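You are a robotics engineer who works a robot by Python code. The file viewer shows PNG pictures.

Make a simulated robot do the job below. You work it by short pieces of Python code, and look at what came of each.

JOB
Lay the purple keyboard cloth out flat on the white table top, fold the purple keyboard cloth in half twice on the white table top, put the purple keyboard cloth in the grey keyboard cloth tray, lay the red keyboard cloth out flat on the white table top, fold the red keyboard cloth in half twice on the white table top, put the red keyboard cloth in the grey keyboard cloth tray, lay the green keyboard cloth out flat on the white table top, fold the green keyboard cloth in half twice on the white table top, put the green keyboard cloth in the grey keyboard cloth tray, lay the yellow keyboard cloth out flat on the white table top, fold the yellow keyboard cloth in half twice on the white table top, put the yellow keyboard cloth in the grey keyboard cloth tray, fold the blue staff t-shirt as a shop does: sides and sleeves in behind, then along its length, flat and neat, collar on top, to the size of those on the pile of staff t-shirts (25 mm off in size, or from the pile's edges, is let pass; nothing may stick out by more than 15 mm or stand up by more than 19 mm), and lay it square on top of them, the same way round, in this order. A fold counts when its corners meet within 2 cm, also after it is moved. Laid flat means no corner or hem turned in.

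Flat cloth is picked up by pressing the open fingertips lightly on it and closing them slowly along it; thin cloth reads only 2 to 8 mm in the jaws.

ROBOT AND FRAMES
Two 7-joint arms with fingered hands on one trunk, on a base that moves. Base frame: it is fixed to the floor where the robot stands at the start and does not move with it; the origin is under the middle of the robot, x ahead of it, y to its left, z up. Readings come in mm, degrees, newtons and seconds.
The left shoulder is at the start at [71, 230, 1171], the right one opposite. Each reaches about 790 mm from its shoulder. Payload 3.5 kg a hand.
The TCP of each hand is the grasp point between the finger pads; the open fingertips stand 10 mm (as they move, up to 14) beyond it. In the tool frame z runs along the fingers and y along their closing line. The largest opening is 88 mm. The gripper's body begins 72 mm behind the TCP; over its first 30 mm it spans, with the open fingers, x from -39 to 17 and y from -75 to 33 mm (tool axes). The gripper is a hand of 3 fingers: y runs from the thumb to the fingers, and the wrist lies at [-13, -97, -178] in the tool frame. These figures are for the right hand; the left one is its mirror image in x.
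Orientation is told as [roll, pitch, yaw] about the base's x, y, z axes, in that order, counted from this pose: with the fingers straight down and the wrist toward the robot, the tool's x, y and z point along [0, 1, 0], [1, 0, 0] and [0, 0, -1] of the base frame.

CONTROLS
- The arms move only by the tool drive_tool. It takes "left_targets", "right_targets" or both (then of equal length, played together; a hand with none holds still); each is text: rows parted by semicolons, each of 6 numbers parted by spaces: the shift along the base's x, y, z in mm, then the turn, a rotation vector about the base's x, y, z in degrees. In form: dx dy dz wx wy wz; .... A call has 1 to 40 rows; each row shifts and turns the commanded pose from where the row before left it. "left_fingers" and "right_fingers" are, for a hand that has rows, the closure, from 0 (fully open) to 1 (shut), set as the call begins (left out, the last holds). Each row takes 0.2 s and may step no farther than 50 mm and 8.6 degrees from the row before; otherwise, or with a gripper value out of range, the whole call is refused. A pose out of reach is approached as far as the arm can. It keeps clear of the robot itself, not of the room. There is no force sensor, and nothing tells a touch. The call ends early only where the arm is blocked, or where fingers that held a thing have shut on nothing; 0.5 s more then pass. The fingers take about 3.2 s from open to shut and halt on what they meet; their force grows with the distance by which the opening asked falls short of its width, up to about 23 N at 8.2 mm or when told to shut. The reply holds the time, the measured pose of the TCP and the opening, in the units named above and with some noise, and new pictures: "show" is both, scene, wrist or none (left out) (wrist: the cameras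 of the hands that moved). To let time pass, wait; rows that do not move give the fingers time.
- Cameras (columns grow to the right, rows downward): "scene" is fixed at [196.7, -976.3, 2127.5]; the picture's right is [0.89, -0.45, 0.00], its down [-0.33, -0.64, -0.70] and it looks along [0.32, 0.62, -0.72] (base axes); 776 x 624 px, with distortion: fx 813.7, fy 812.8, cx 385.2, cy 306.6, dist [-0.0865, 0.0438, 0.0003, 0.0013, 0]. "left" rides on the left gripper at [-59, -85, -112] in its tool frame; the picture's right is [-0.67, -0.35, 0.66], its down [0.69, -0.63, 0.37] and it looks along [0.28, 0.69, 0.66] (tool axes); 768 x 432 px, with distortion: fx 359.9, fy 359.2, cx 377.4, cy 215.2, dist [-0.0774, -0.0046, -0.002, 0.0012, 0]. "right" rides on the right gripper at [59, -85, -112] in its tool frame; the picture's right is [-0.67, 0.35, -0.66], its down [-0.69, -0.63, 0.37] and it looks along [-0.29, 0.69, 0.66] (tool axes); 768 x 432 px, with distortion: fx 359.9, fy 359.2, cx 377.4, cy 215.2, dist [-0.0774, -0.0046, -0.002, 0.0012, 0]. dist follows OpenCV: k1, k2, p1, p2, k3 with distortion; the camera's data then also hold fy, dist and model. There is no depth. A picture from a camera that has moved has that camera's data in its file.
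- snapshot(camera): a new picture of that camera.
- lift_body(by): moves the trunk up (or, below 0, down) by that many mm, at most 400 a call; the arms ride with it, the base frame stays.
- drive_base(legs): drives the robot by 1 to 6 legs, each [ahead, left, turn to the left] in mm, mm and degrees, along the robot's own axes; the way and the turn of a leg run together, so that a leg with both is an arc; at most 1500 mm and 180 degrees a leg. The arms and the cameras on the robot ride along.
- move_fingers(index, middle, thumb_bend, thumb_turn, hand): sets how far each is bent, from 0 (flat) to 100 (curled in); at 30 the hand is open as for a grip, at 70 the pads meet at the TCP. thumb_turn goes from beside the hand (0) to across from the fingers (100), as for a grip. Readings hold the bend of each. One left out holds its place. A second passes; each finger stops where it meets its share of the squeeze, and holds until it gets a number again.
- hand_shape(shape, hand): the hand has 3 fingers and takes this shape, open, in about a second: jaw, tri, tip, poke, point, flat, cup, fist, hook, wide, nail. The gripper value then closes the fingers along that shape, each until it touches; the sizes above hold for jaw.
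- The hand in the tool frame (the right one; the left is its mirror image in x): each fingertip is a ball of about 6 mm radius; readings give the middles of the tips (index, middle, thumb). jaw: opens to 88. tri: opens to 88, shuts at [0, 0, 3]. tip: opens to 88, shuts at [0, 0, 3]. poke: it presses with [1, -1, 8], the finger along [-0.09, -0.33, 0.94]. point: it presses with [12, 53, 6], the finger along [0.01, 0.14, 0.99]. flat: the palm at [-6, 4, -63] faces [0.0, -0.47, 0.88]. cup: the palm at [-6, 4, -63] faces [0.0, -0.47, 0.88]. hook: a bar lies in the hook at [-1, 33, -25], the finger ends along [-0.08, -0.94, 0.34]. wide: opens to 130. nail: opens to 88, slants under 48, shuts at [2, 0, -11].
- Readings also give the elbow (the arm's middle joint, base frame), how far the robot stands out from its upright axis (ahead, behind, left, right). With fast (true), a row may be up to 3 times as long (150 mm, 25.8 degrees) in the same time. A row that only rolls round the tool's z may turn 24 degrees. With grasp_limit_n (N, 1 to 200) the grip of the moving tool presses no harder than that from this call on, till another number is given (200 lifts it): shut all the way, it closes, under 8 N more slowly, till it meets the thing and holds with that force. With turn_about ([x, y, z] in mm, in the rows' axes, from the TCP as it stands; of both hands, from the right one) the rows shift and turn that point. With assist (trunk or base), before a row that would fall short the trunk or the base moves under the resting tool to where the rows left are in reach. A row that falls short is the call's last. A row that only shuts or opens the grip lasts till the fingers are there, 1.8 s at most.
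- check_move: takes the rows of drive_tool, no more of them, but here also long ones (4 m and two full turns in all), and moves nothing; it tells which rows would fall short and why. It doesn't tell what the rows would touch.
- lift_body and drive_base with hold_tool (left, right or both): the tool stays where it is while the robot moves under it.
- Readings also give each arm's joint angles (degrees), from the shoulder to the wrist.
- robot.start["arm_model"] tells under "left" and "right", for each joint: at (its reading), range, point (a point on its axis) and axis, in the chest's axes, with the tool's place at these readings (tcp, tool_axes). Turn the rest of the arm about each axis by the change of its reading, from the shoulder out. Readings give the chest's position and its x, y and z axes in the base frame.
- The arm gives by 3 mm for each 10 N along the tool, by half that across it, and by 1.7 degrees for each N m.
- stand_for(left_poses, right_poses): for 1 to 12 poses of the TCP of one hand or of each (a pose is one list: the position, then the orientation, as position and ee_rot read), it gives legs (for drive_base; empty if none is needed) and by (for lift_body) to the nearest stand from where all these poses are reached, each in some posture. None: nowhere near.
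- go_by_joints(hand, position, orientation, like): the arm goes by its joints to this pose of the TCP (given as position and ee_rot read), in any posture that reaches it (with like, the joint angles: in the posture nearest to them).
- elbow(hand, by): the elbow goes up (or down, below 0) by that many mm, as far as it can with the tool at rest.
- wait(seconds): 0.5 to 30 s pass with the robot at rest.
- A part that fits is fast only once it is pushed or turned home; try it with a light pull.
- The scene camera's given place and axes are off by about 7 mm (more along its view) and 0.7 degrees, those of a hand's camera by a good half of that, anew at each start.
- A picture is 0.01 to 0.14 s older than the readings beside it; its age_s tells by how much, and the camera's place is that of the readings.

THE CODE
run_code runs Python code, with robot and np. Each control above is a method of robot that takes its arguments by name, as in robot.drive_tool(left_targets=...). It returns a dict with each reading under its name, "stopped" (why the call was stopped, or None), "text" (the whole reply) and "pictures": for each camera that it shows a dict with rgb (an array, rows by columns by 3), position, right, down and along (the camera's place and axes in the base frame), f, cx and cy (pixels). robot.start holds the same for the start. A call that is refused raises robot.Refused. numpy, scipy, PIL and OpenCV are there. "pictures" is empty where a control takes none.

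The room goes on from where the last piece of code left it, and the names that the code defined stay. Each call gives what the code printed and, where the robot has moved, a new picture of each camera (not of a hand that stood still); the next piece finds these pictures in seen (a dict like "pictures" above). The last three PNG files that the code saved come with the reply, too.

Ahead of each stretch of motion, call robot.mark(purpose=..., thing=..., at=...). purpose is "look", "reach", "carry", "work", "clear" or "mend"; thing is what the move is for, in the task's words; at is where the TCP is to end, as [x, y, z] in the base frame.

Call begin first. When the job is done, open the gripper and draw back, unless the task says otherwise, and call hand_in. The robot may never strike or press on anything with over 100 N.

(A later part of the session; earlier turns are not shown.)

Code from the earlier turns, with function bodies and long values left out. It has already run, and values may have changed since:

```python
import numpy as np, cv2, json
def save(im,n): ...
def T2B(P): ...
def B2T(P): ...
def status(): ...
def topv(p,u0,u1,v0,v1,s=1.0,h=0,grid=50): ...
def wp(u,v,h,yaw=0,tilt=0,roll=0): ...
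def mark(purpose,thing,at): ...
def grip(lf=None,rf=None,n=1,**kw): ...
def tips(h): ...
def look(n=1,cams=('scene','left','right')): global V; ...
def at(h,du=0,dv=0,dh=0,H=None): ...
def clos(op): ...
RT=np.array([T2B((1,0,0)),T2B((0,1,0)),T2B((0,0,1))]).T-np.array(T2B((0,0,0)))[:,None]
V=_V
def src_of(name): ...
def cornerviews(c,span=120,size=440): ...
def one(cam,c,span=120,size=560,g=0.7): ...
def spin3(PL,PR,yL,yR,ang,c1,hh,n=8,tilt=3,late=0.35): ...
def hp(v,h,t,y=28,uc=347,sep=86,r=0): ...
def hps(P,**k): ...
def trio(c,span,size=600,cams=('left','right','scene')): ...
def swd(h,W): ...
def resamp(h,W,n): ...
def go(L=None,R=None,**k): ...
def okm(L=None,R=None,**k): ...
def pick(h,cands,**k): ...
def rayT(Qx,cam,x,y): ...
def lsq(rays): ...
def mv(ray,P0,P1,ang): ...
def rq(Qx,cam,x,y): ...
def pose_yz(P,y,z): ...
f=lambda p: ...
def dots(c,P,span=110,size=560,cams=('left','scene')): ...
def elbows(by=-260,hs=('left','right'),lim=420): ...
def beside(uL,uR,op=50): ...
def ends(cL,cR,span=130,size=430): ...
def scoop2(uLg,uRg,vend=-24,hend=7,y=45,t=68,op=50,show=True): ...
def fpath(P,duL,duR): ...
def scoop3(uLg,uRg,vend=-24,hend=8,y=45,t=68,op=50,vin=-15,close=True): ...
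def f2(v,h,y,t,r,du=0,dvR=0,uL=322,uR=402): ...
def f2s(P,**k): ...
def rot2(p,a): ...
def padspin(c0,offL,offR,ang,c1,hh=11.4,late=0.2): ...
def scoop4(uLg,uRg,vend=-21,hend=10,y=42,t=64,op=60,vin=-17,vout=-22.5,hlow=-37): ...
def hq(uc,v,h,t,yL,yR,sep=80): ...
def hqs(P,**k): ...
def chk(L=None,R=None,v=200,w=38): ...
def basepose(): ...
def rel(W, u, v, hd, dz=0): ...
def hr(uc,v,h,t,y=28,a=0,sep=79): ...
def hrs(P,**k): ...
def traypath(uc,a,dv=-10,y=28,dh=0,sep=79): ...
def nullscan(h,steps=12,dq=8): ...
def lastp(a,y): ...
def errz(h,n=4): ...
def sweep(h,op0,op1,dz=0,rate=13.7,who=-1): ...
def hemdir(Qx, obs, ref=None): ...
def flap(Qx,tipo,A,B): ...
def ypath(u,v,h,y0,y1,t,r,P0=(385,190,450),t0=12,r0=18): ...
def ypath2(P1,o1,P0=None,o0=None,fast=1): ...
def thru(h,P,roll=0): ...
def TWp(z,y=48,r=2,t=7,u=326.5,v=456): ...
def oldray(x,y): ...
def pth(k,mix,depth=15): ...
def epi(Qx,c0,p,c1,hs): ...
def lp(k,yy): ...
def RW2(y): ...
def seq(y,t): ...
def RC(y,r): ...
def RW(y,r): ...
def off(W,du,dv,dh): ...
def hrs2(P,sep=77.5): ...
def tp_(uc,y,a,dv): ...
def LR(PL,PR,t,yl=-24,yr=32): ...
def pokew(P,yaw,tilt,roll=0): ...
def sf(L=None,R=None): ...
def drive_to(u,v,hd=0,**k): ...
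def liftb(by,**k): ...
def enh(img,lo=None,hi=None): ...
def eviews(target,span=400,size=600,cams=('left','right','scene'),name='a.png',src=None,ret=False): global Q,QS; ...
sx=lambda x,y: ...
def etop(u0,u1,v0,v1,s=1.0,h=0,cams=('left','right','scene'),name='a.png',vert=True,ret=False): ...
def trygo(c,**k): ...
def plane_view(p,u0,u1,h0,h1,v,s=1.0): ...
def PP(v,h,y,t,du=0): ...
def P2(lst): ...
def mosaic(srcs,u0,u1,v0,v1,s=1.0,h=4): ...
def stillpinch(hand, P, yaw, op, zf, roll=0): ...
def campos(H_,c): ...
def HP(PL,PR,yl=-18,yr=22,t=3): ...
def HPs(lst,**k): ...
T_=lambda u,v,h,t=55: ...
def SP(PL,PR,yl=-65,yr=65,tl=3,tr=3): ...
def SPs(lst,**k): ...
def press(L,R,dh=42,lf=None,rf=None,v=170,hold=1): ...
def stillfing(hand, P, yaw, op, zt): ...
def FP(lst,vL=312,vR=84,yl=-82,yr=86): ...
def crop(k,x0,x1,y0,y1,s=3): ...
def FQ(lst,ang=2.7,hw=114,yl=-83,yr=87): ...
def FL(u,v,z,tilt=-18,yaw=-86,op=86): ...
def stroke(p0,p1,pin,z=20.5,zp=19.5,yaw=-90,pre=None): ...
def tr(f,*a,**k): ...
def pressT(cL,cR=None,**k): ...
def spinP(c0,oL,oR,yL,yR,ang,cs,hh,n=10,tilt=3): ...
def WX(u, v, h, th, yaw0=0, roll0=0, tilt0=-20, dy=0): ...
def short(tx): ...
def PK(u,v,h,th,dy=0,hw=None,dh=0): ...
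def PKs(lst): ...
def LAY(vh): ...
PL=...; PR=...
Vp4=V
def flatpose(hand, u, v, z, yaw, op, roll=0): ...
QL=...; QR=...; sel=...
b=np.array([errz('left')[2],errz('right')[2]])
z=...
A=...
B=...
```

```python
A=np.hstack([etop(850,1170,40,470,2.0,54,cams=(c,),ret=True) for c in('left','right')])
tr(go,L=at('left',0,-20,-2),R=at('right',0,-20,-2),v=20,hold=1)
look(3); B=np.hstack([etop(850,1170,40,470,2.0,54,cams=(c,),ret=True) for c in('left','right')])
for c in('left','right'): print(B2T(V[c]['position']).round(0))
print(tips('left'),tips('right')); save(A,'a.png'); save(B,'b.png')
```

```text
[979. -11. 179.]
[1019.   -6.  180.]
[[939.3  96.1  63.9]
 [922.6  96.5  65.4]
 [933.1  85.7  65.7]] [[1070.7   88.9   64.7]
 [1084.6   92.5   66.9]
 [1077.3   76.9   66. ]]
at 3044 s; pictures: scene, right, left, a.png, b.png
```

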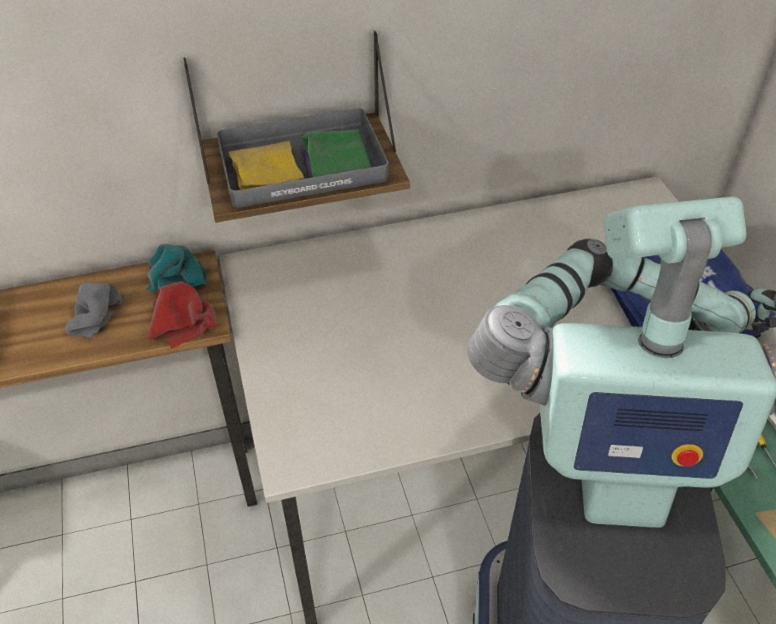

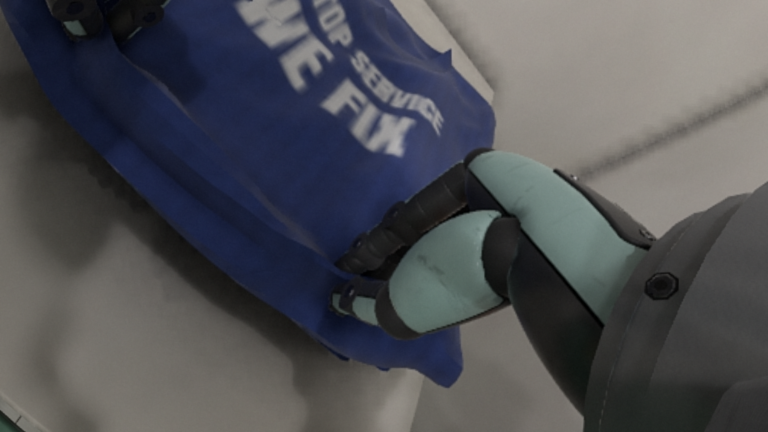

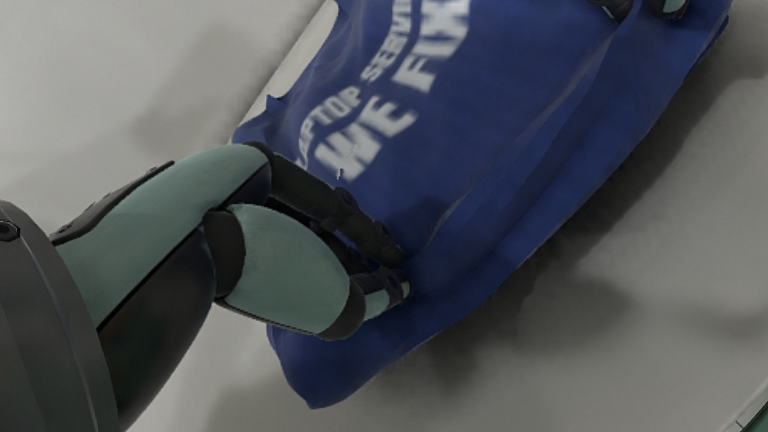

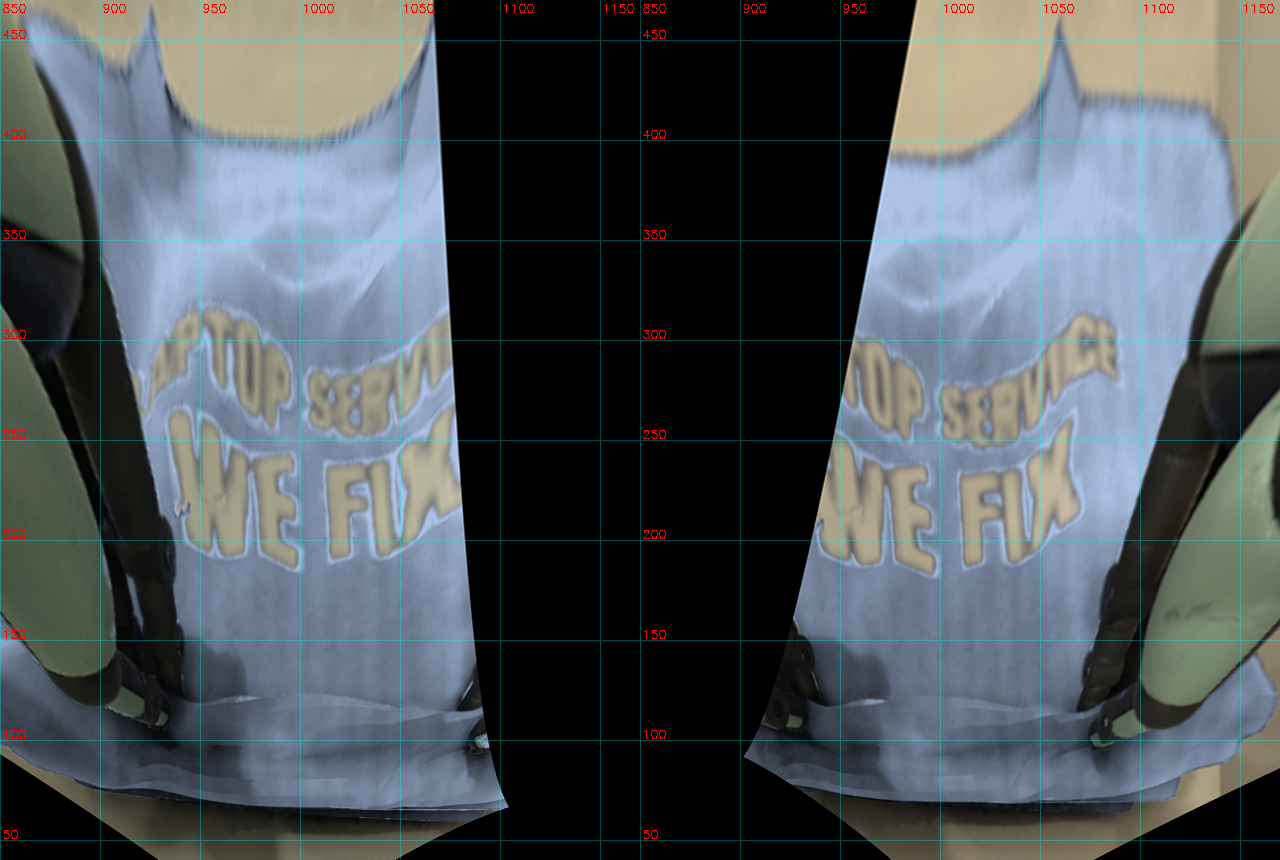

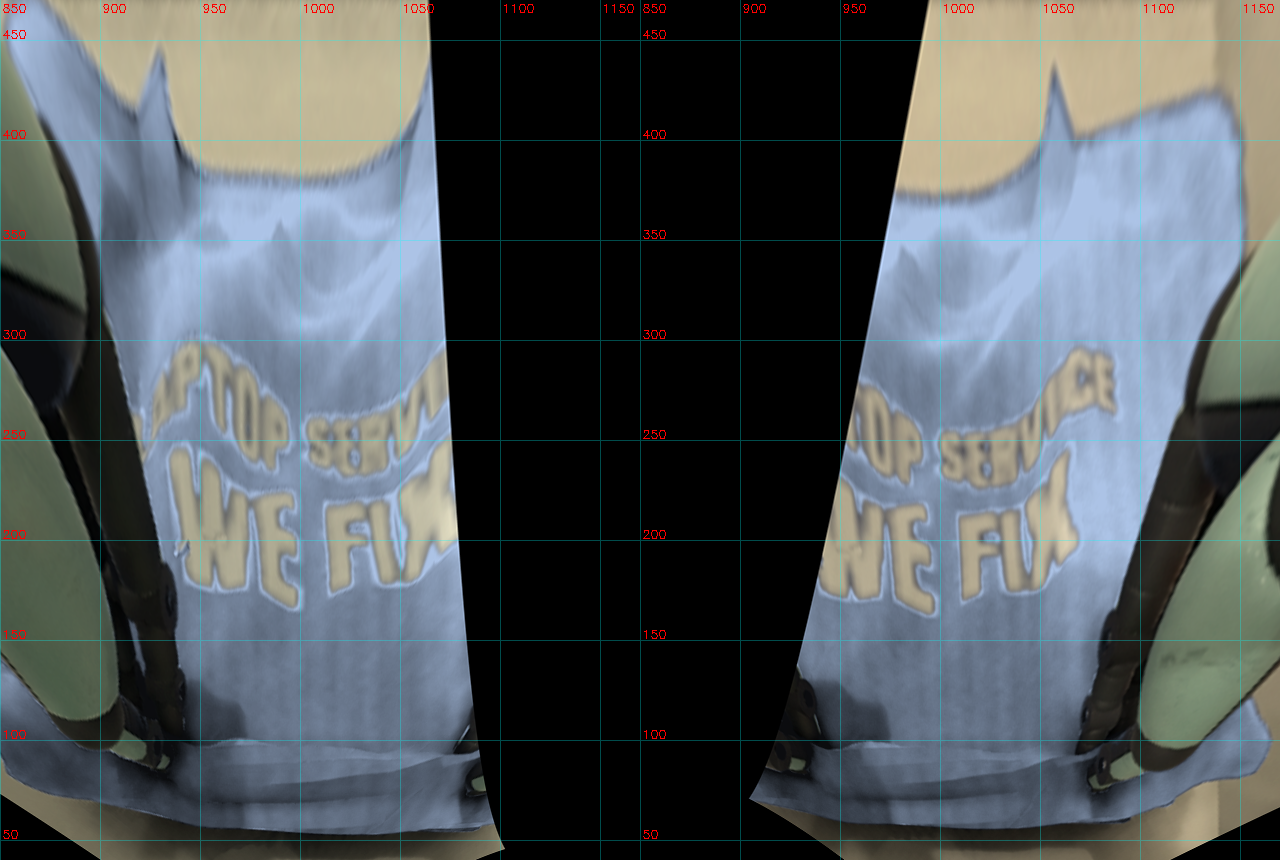

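```python
mark('clear','blue staff t-shirt',(1100,100,135))
tr(go,L=at('left',0,-2,-6),R=at('right',0,-2,-4),v=25)
tr(go,L=at('left',0,-15,0),R=at('right',0,-15,0),lf=clos(30),rf=clos(30),v=14,ease=False,hold=1)
tr(go,L=[at('left',0,-36,-3)],R=[at('right',0,-36,-3)],v=35)
look(2); A=np.hstack([eviews((932,75,50),span=220,size=700,cams=('left',),ret=True),eviews((1078,70,50),span=220,size=700,cams=('right',),ret=True)])
trygo([([at('left',0,0,35),wp(880,140,165,yl,5,0)],[at('right',0,0,35),wp(1130,135,165,yr,5,0)]) for yl,yr in((-45,30),(-35,20))],v=130,hold=1)
status(); look(3); Vp6=V
for c in('left','right'): print(B2T(V[c]['position']).round(0))
save(A,'b.png')
save(np.hstack([etop(820,1190,10,450,2.3,54,cams=(c,),ret=True) for c in('left','right')]),'a.png')
```

```text
7 rows: left hand would fall short: row 5, 6 (row 5: the arm would meet the robot's body; short by 6.0 mm and 0.0 degrees; no clear posture reaches the last pose from here; it does with the base -71.0 mm ahead and -71.0 to the left; it does with the tool turned by [-14.0, 5.0, 0.0] degrees about the base axes; with assist the robot looks for a place from which the rows are in reach)
EXC not in reach
left T [880.1 139.3 165.8] ytr [-45.    5.2   0.2] open 31.5 err [ 0.1 -0.7  0.8] elbow [545.7 219.2 349. ] q [  99.   21.  -76.  109.   78. -101.  118.]
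right T [1129.8  134.3  164.8] ytr [30.   5.   0.1] open 29.9 err [-0.2 -0.7 -0.2] elbow [1146.9 -228.3  249. ] q [  31.   70.   -2.   96. -110.   88.  121.]
t 3049.5 base [ 610.7 -218.4] -20.6 chest [ 618.9 -193.3  340.6] bow 10.1 [-199.0, 256.0] stopped None
[854.  26. 273.]
[1127.   22.  272.]
at 3050 s; pictures: scene, right, left, b.png, a.png
```

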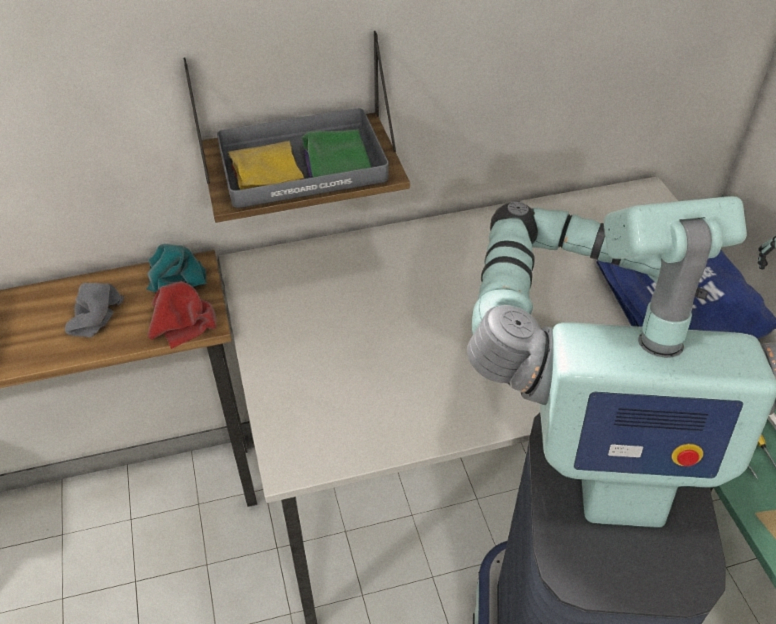

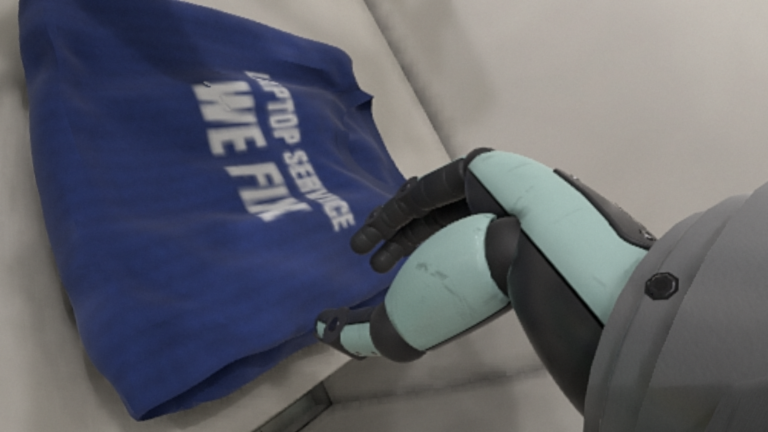

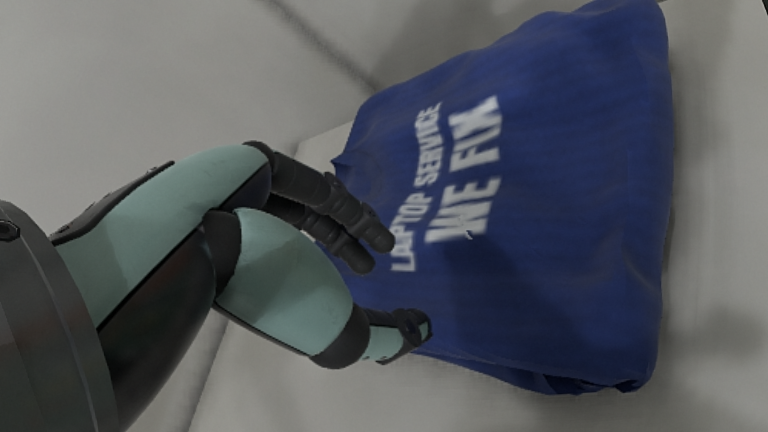

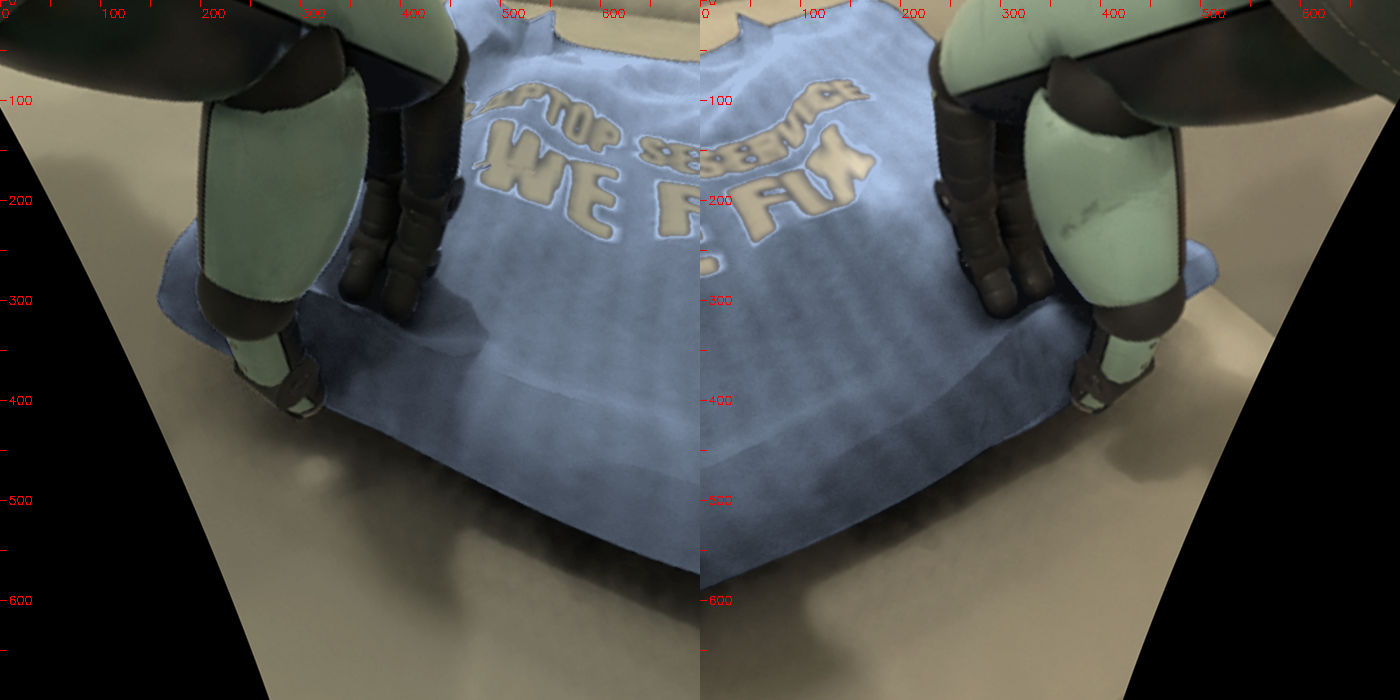

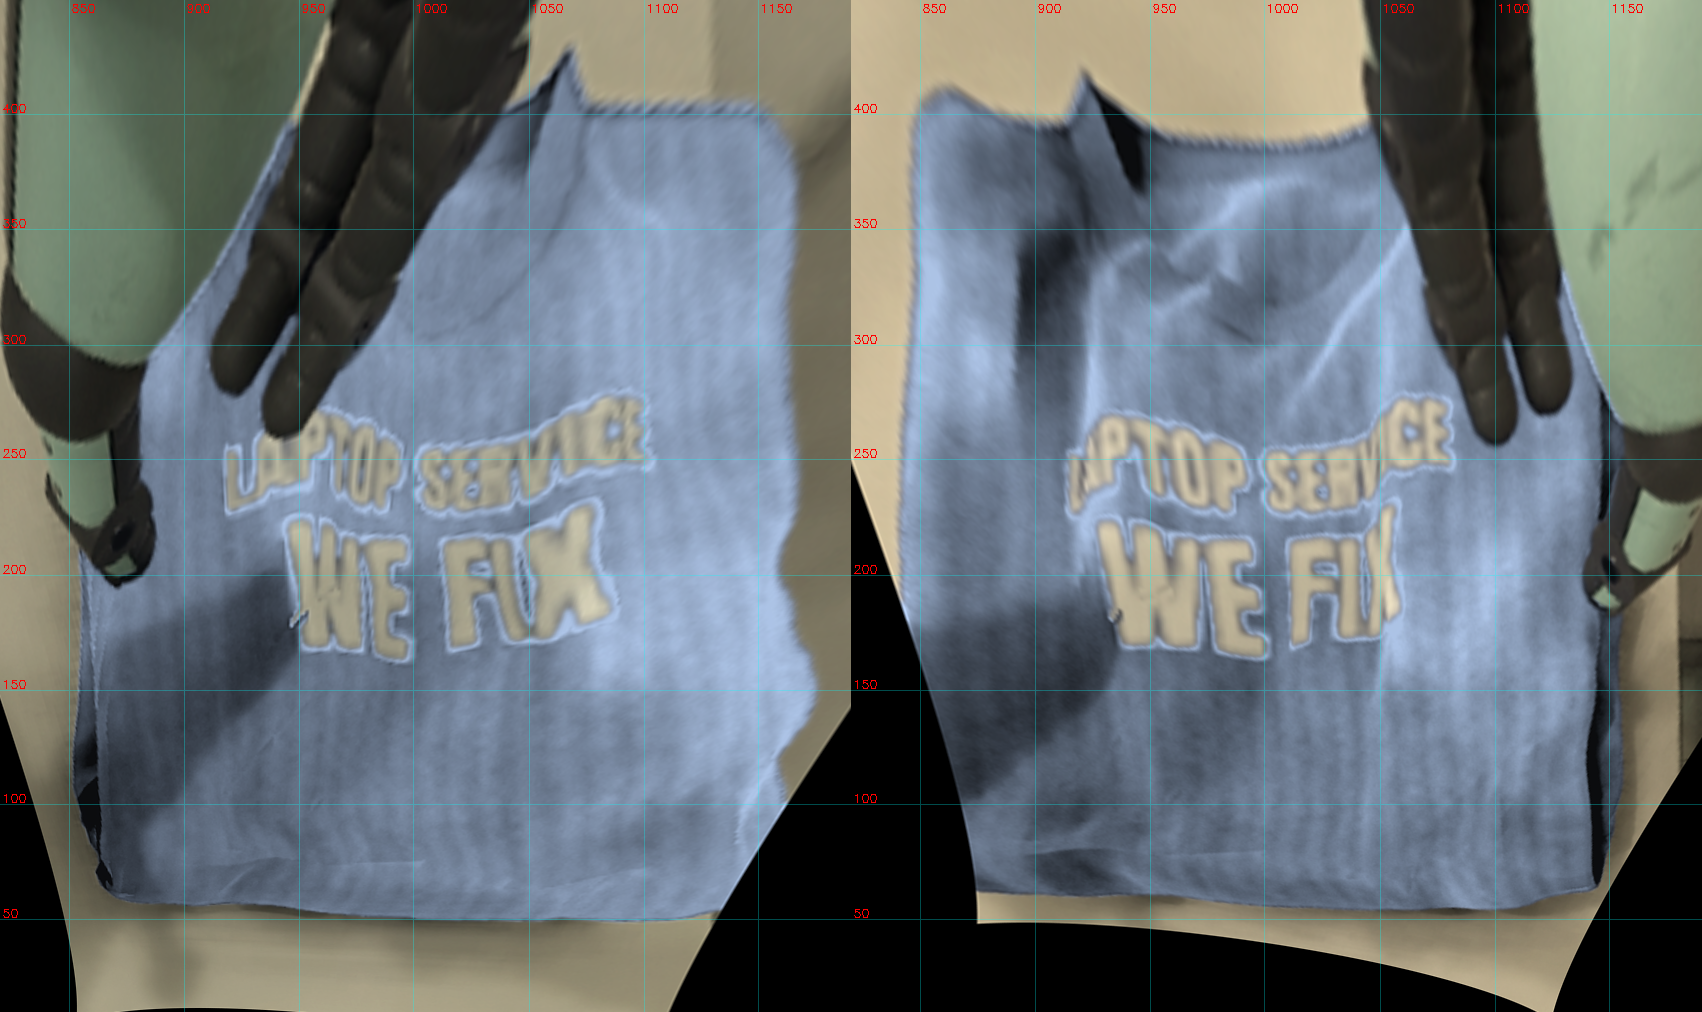

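```python
mark('mend','blue staff t-shirt',(1080,345,52))
def probe(QL,QR,z0,de=1.4,step=2.5,n=6,zmin=42):
    hs=[h for h,q in(('left',QL),('right',QR)) if q is not None]; q=dict(left=QL,right=QR)
    P=lambda z:{('L' if h=='left' else 'R'):q[h](z[i]) for i,h in enumerate(hs)}
    z=np.array([z0]*len(hs),float); go(**P(z),v=50,hold=1)
    b=np.array([errz(h)[2] for h in hs]); print('base',b)
    for i in range(n):
        todo=(np.array([errz(h)[2] for h in hs])-b<de)&(z-step>=zmin)
        if not todo.any(): break
        z=z-step*todo; go(**P(z),v=20)
        print(z,(np.array([errz(h)[2] for h in hs])-b).round(1),[tips(h)[:,2].min() for h in hs])
    return z
QL=lambda z: flatpose('left',925,328,z,-45,10); QR=lambda z: flatpose('right',1083,322,z,10,10)
trygo([([QL(95)],[QR(95)])],lf=clos(10),rf=clos(10),v=150)
z=probe(QL,QR,61,de=1.5,step=3)
look(4); Va=V; A=crop('scene',580,776,230,350,6)
tr(go,L=off(QL(z[0]),0.3,11,-0.3),R=off(QR(z[1]),0.3,11,-0.3),v=15,hold=1); print(errz('left'),errz('right'))
look(4); B=crop('scene',580,776,230,350,6)
save(np.vstack([A,B]),'b.png')
```

```text
base [-0.2 -0.5]
[58. 58.] [0.4 1. ] [np.float64(56.96679616664528), np.float64(57.65042437487966)]
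[55. 55.] [0.8 1.6] [np.float64(54.36679616664526), np.float64(55.769835180130144)]
[52. 55.] [1.  0.7] [np.float64(51.566796166645304), np.float64(56.16152730896647)]
[49. 52.] [2.2 3.1] [np.float64(50.694634687530765), np.float64(55.17973012512698)]
[ 0.  -1.3  2.5] [-1.1 -1.4  2.8]
at 3065 s; pictures: scene, right, left, b.png
```

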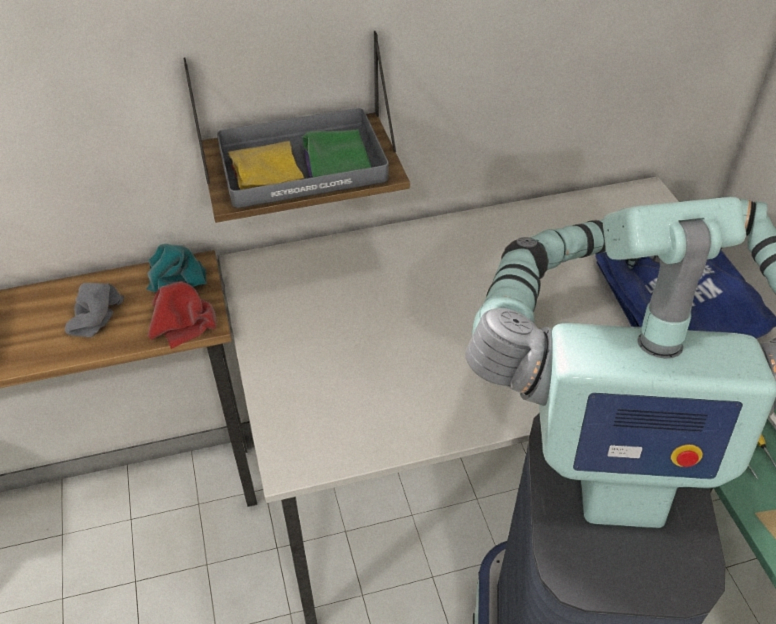

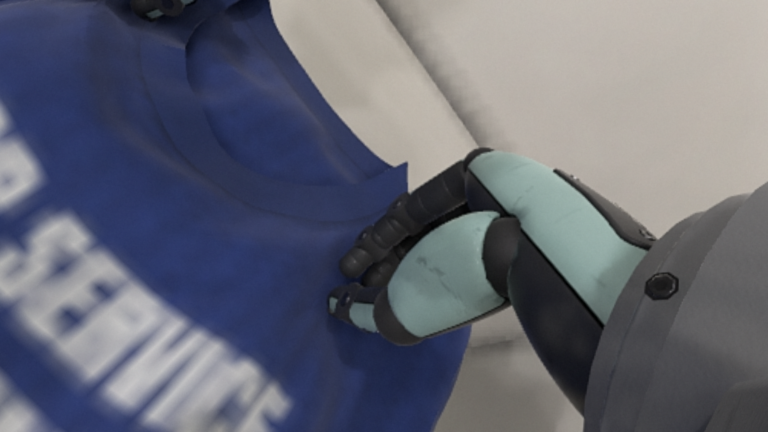

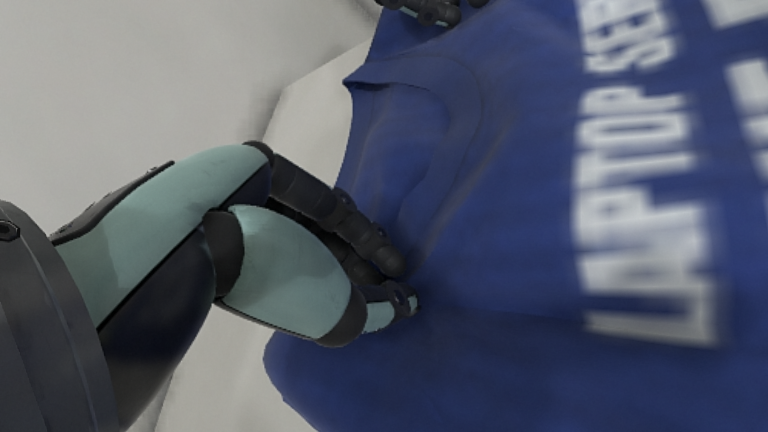

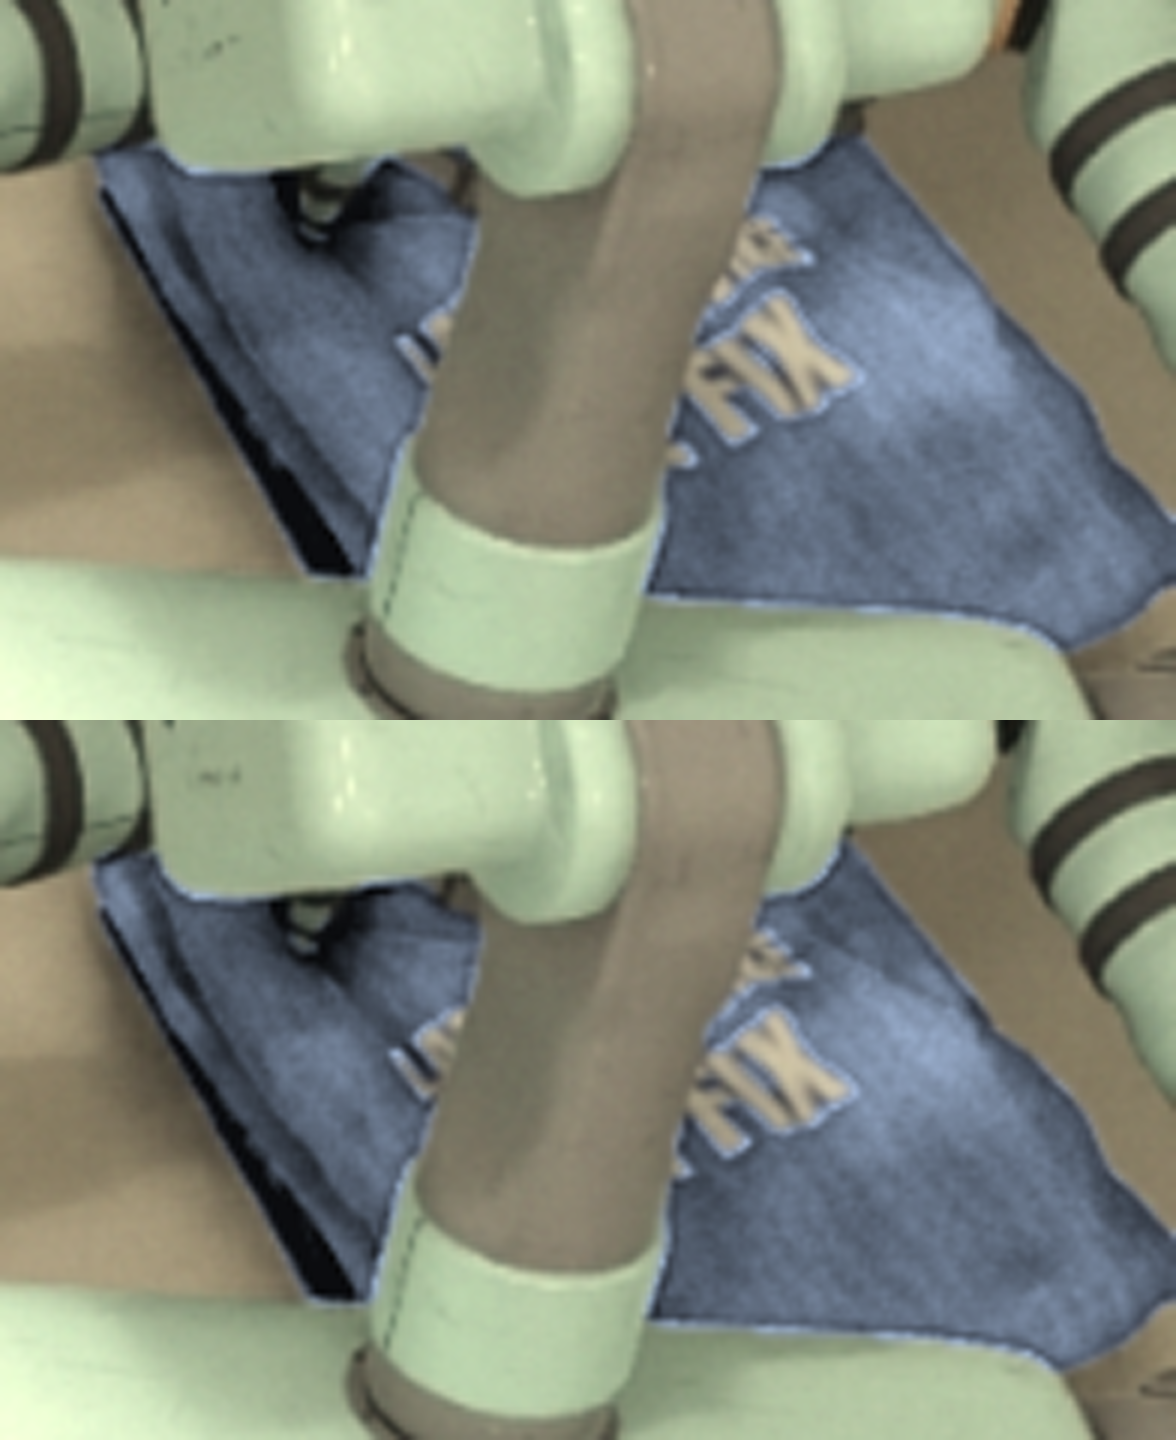

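```python
def tvs(src,c,u0,u1,v0,v1,s,h):
    p=dict(src[c]); g=p['rgb'].astype(float); p['rgb']=np.clip((g/255)**0.6*255*1.25,0,255).astype(np.uint8); return topv(p,u0,u1,v0,v1,s,h)
save(np.hstack([tvs(s_,'scene',820,910,100,420,3.5,46) for s_ in(Va,V)]+[tvs(s_,'scene',1050,1190,30,350,3.5,55) for s_ in(Va,V)]),'a.png')
save(np.vstack([np.hstack([tvs(s_,c,860,1150,230,450,2.8,54) for c in('left','right')]) for s_ in(Va,V)]),'b.png')
```

```text
at 3065 s; pictures: a.png, b.png
```

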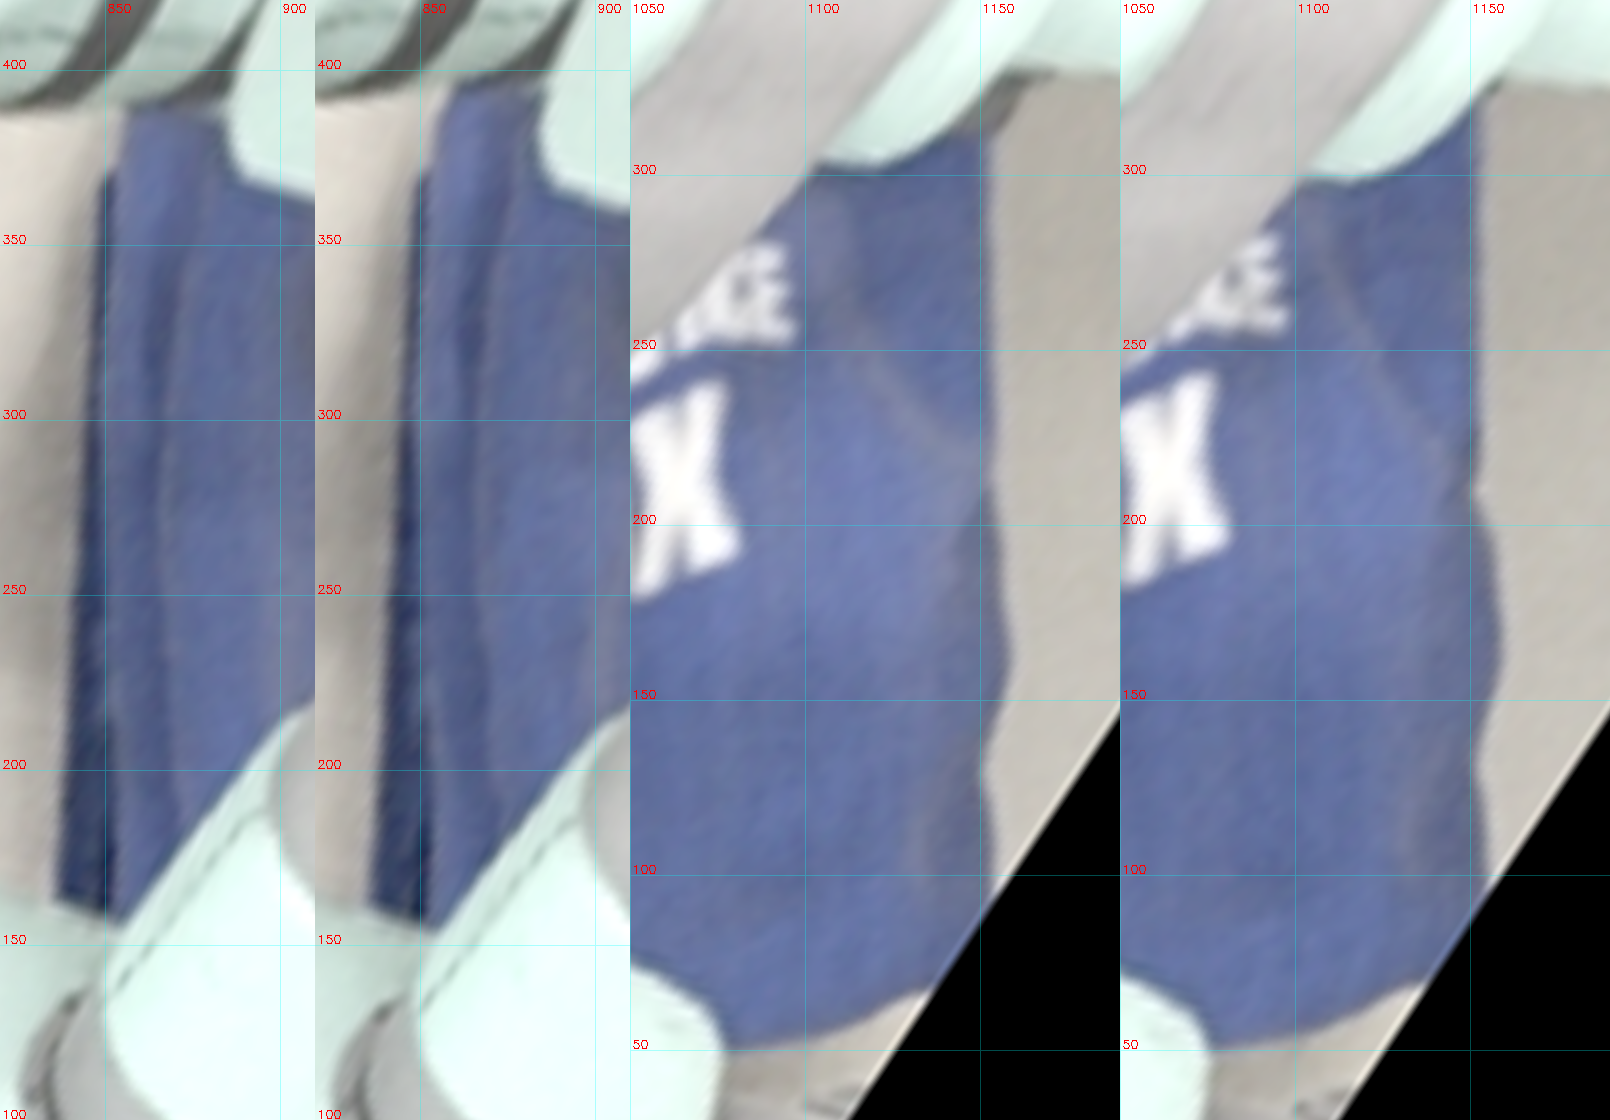

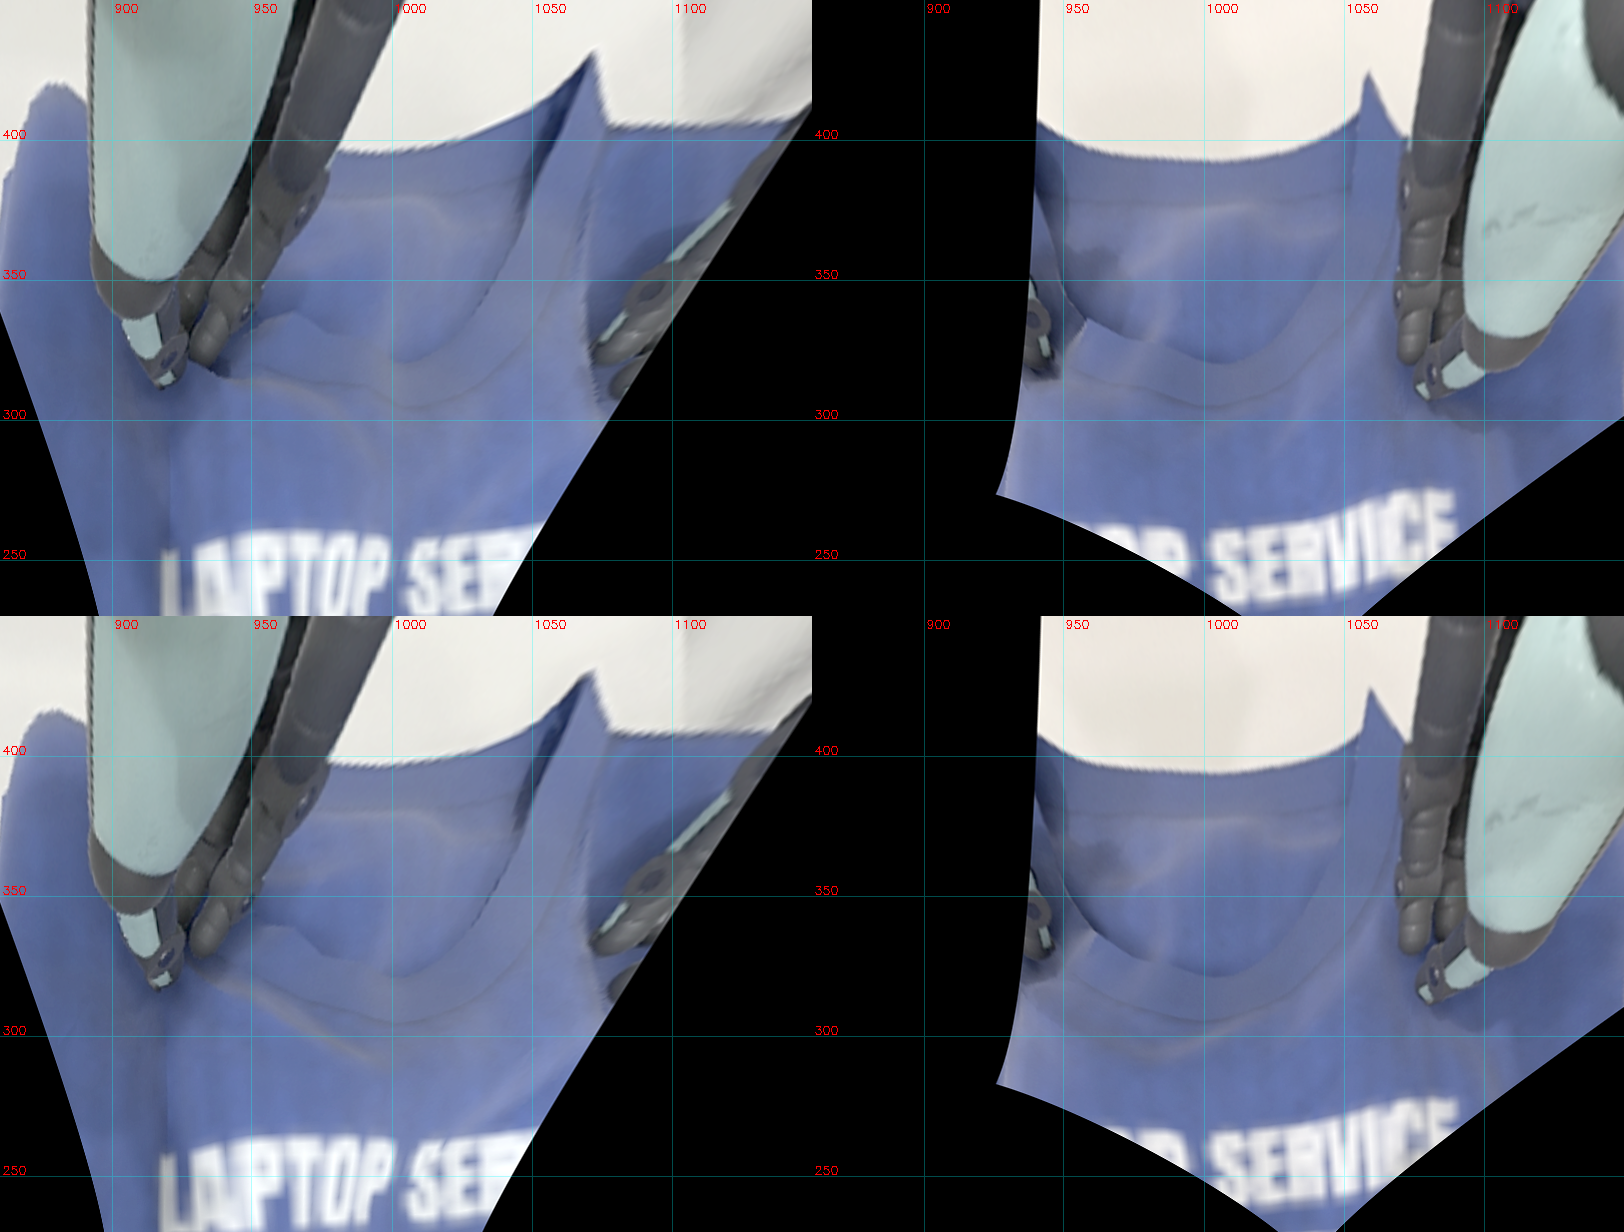

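```python
tr(go,L=QL(z[0]),R=QR(z[1]),v=20)
go(L=at('left',H=100),R=at('right',H=100),v=80)
mark('reach','blue staff t-shirt',(1112,70,46))
def fingat(hand,P,th,op,dy=-2.0):
    W=WX(0,0,0,th,-6 if hand=='left' else 0,0,-21,dy); M=RT.T@W[1]; sx=-1 if hand=='left' else 1
    return (T2B(np.array(P,float)-M@np.array([-2.*sx,op/2+6.3,3.3])),W[1])
FL0=fingat('left',(897,89,57.5),38,38); FR0=fingat('right',(1113,85,57.5),38,38)
print(B2T(FL0[0]),B2T(FR0[0]))
trygo([([wp(905,230,125,-28,20,0)],[wp(1105,225,125,5,20,0)])],lf=clos(38),rf=clos(38),v=150)
drive_to(612,-312,-20.8); status()
trygo([([off(FL0,0,-14,30)],[off(FR0,0,-14,30)])],v=110,hold=1)
status(); print(tips('left'),tips('right')); look(3)
save(np.hstack([eviews((915,65,45),span=200,size=800,cams=('left',),ret=True),eviews((1095,62,45),span=200,size=800,cams=('right',),ret=True)]),'a.png')
print(chk([off(FL0,0,-6,6),FL0],[off(FR0,0,-6,6),FR0],60)[2][:300])
etop(800,1220,0,500,2.0,56,cams=('scene',),name='c.png')
```

```text
[895.9  67.   44.5] [1110.2   63.1   44.5]
left T [906.5 137.9 125.2] ytr [-28.   20.    0.1] open 35.3 err [0. 0. 0.] elbow [555.4 114.  280. ] q [  87.   15.  -77.   95.   54. -107.  126.]
right T [1105.7  132.2  124.2] ytr [ 5.1 20.   0. ] open 38.6 err [0. 0. 0.] elbow [1108.  -291.6  168. ] q [  29.   52.   -4.  102. -137.   65.  157.]
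t 3070.6 base [ 608.5 -312.4] -20.6 chest [ 619.8 -285.2  340.5] bow 10.1 [-199.0, 256.0] stopped None
left T [896.5  53.2  74. ] ytr [-8.8 37.8  6.3] open 35.3 err [ 0.6  0.2 -0.5] elbow [615.9  -4.1 167. ] q [  67.  -12.  -79.   78.   48. -160.  162.]
right T [1110.4   49.2   74.6] ytr [-1.9 38.   0.1] open 38.6 err [0.2 0.1 0.1] elbow [1031.2 -407.7   99. ] q [   1.   38.   11.  114. -129.   39.  150.]
t 3072.3 base [ 608.5 -312.2] -20.6 chest [ 620.1 -285.7  340.2] bow 10.1 [-199.0, 256.0] stopped None
[[904.2  74.6  86.6]
 [889.6  75.5  88.3]
 [893.7  36.1  55.8]] [[1106.5   70.5   88.2]
 [1120.3   70.5   87.8]
 [1111.5   30.4   57. ]]
every row is in reach
left fingertips at the last pose, as now bent (base frame): [[1260.0, -255.0, 837.0], [1246.0, -251.0, 838.0], [1241.0, -290.0, 807.0]]
right fingertips at the last pose, as now bent (base frame): [[1457.0, -299.0, 838.0], [1470.0, -303.0, 838.0], [1453.0, -340.0, 807.0]]
at 3072 s; pictures: scene, right, left, a.png, c.png
```

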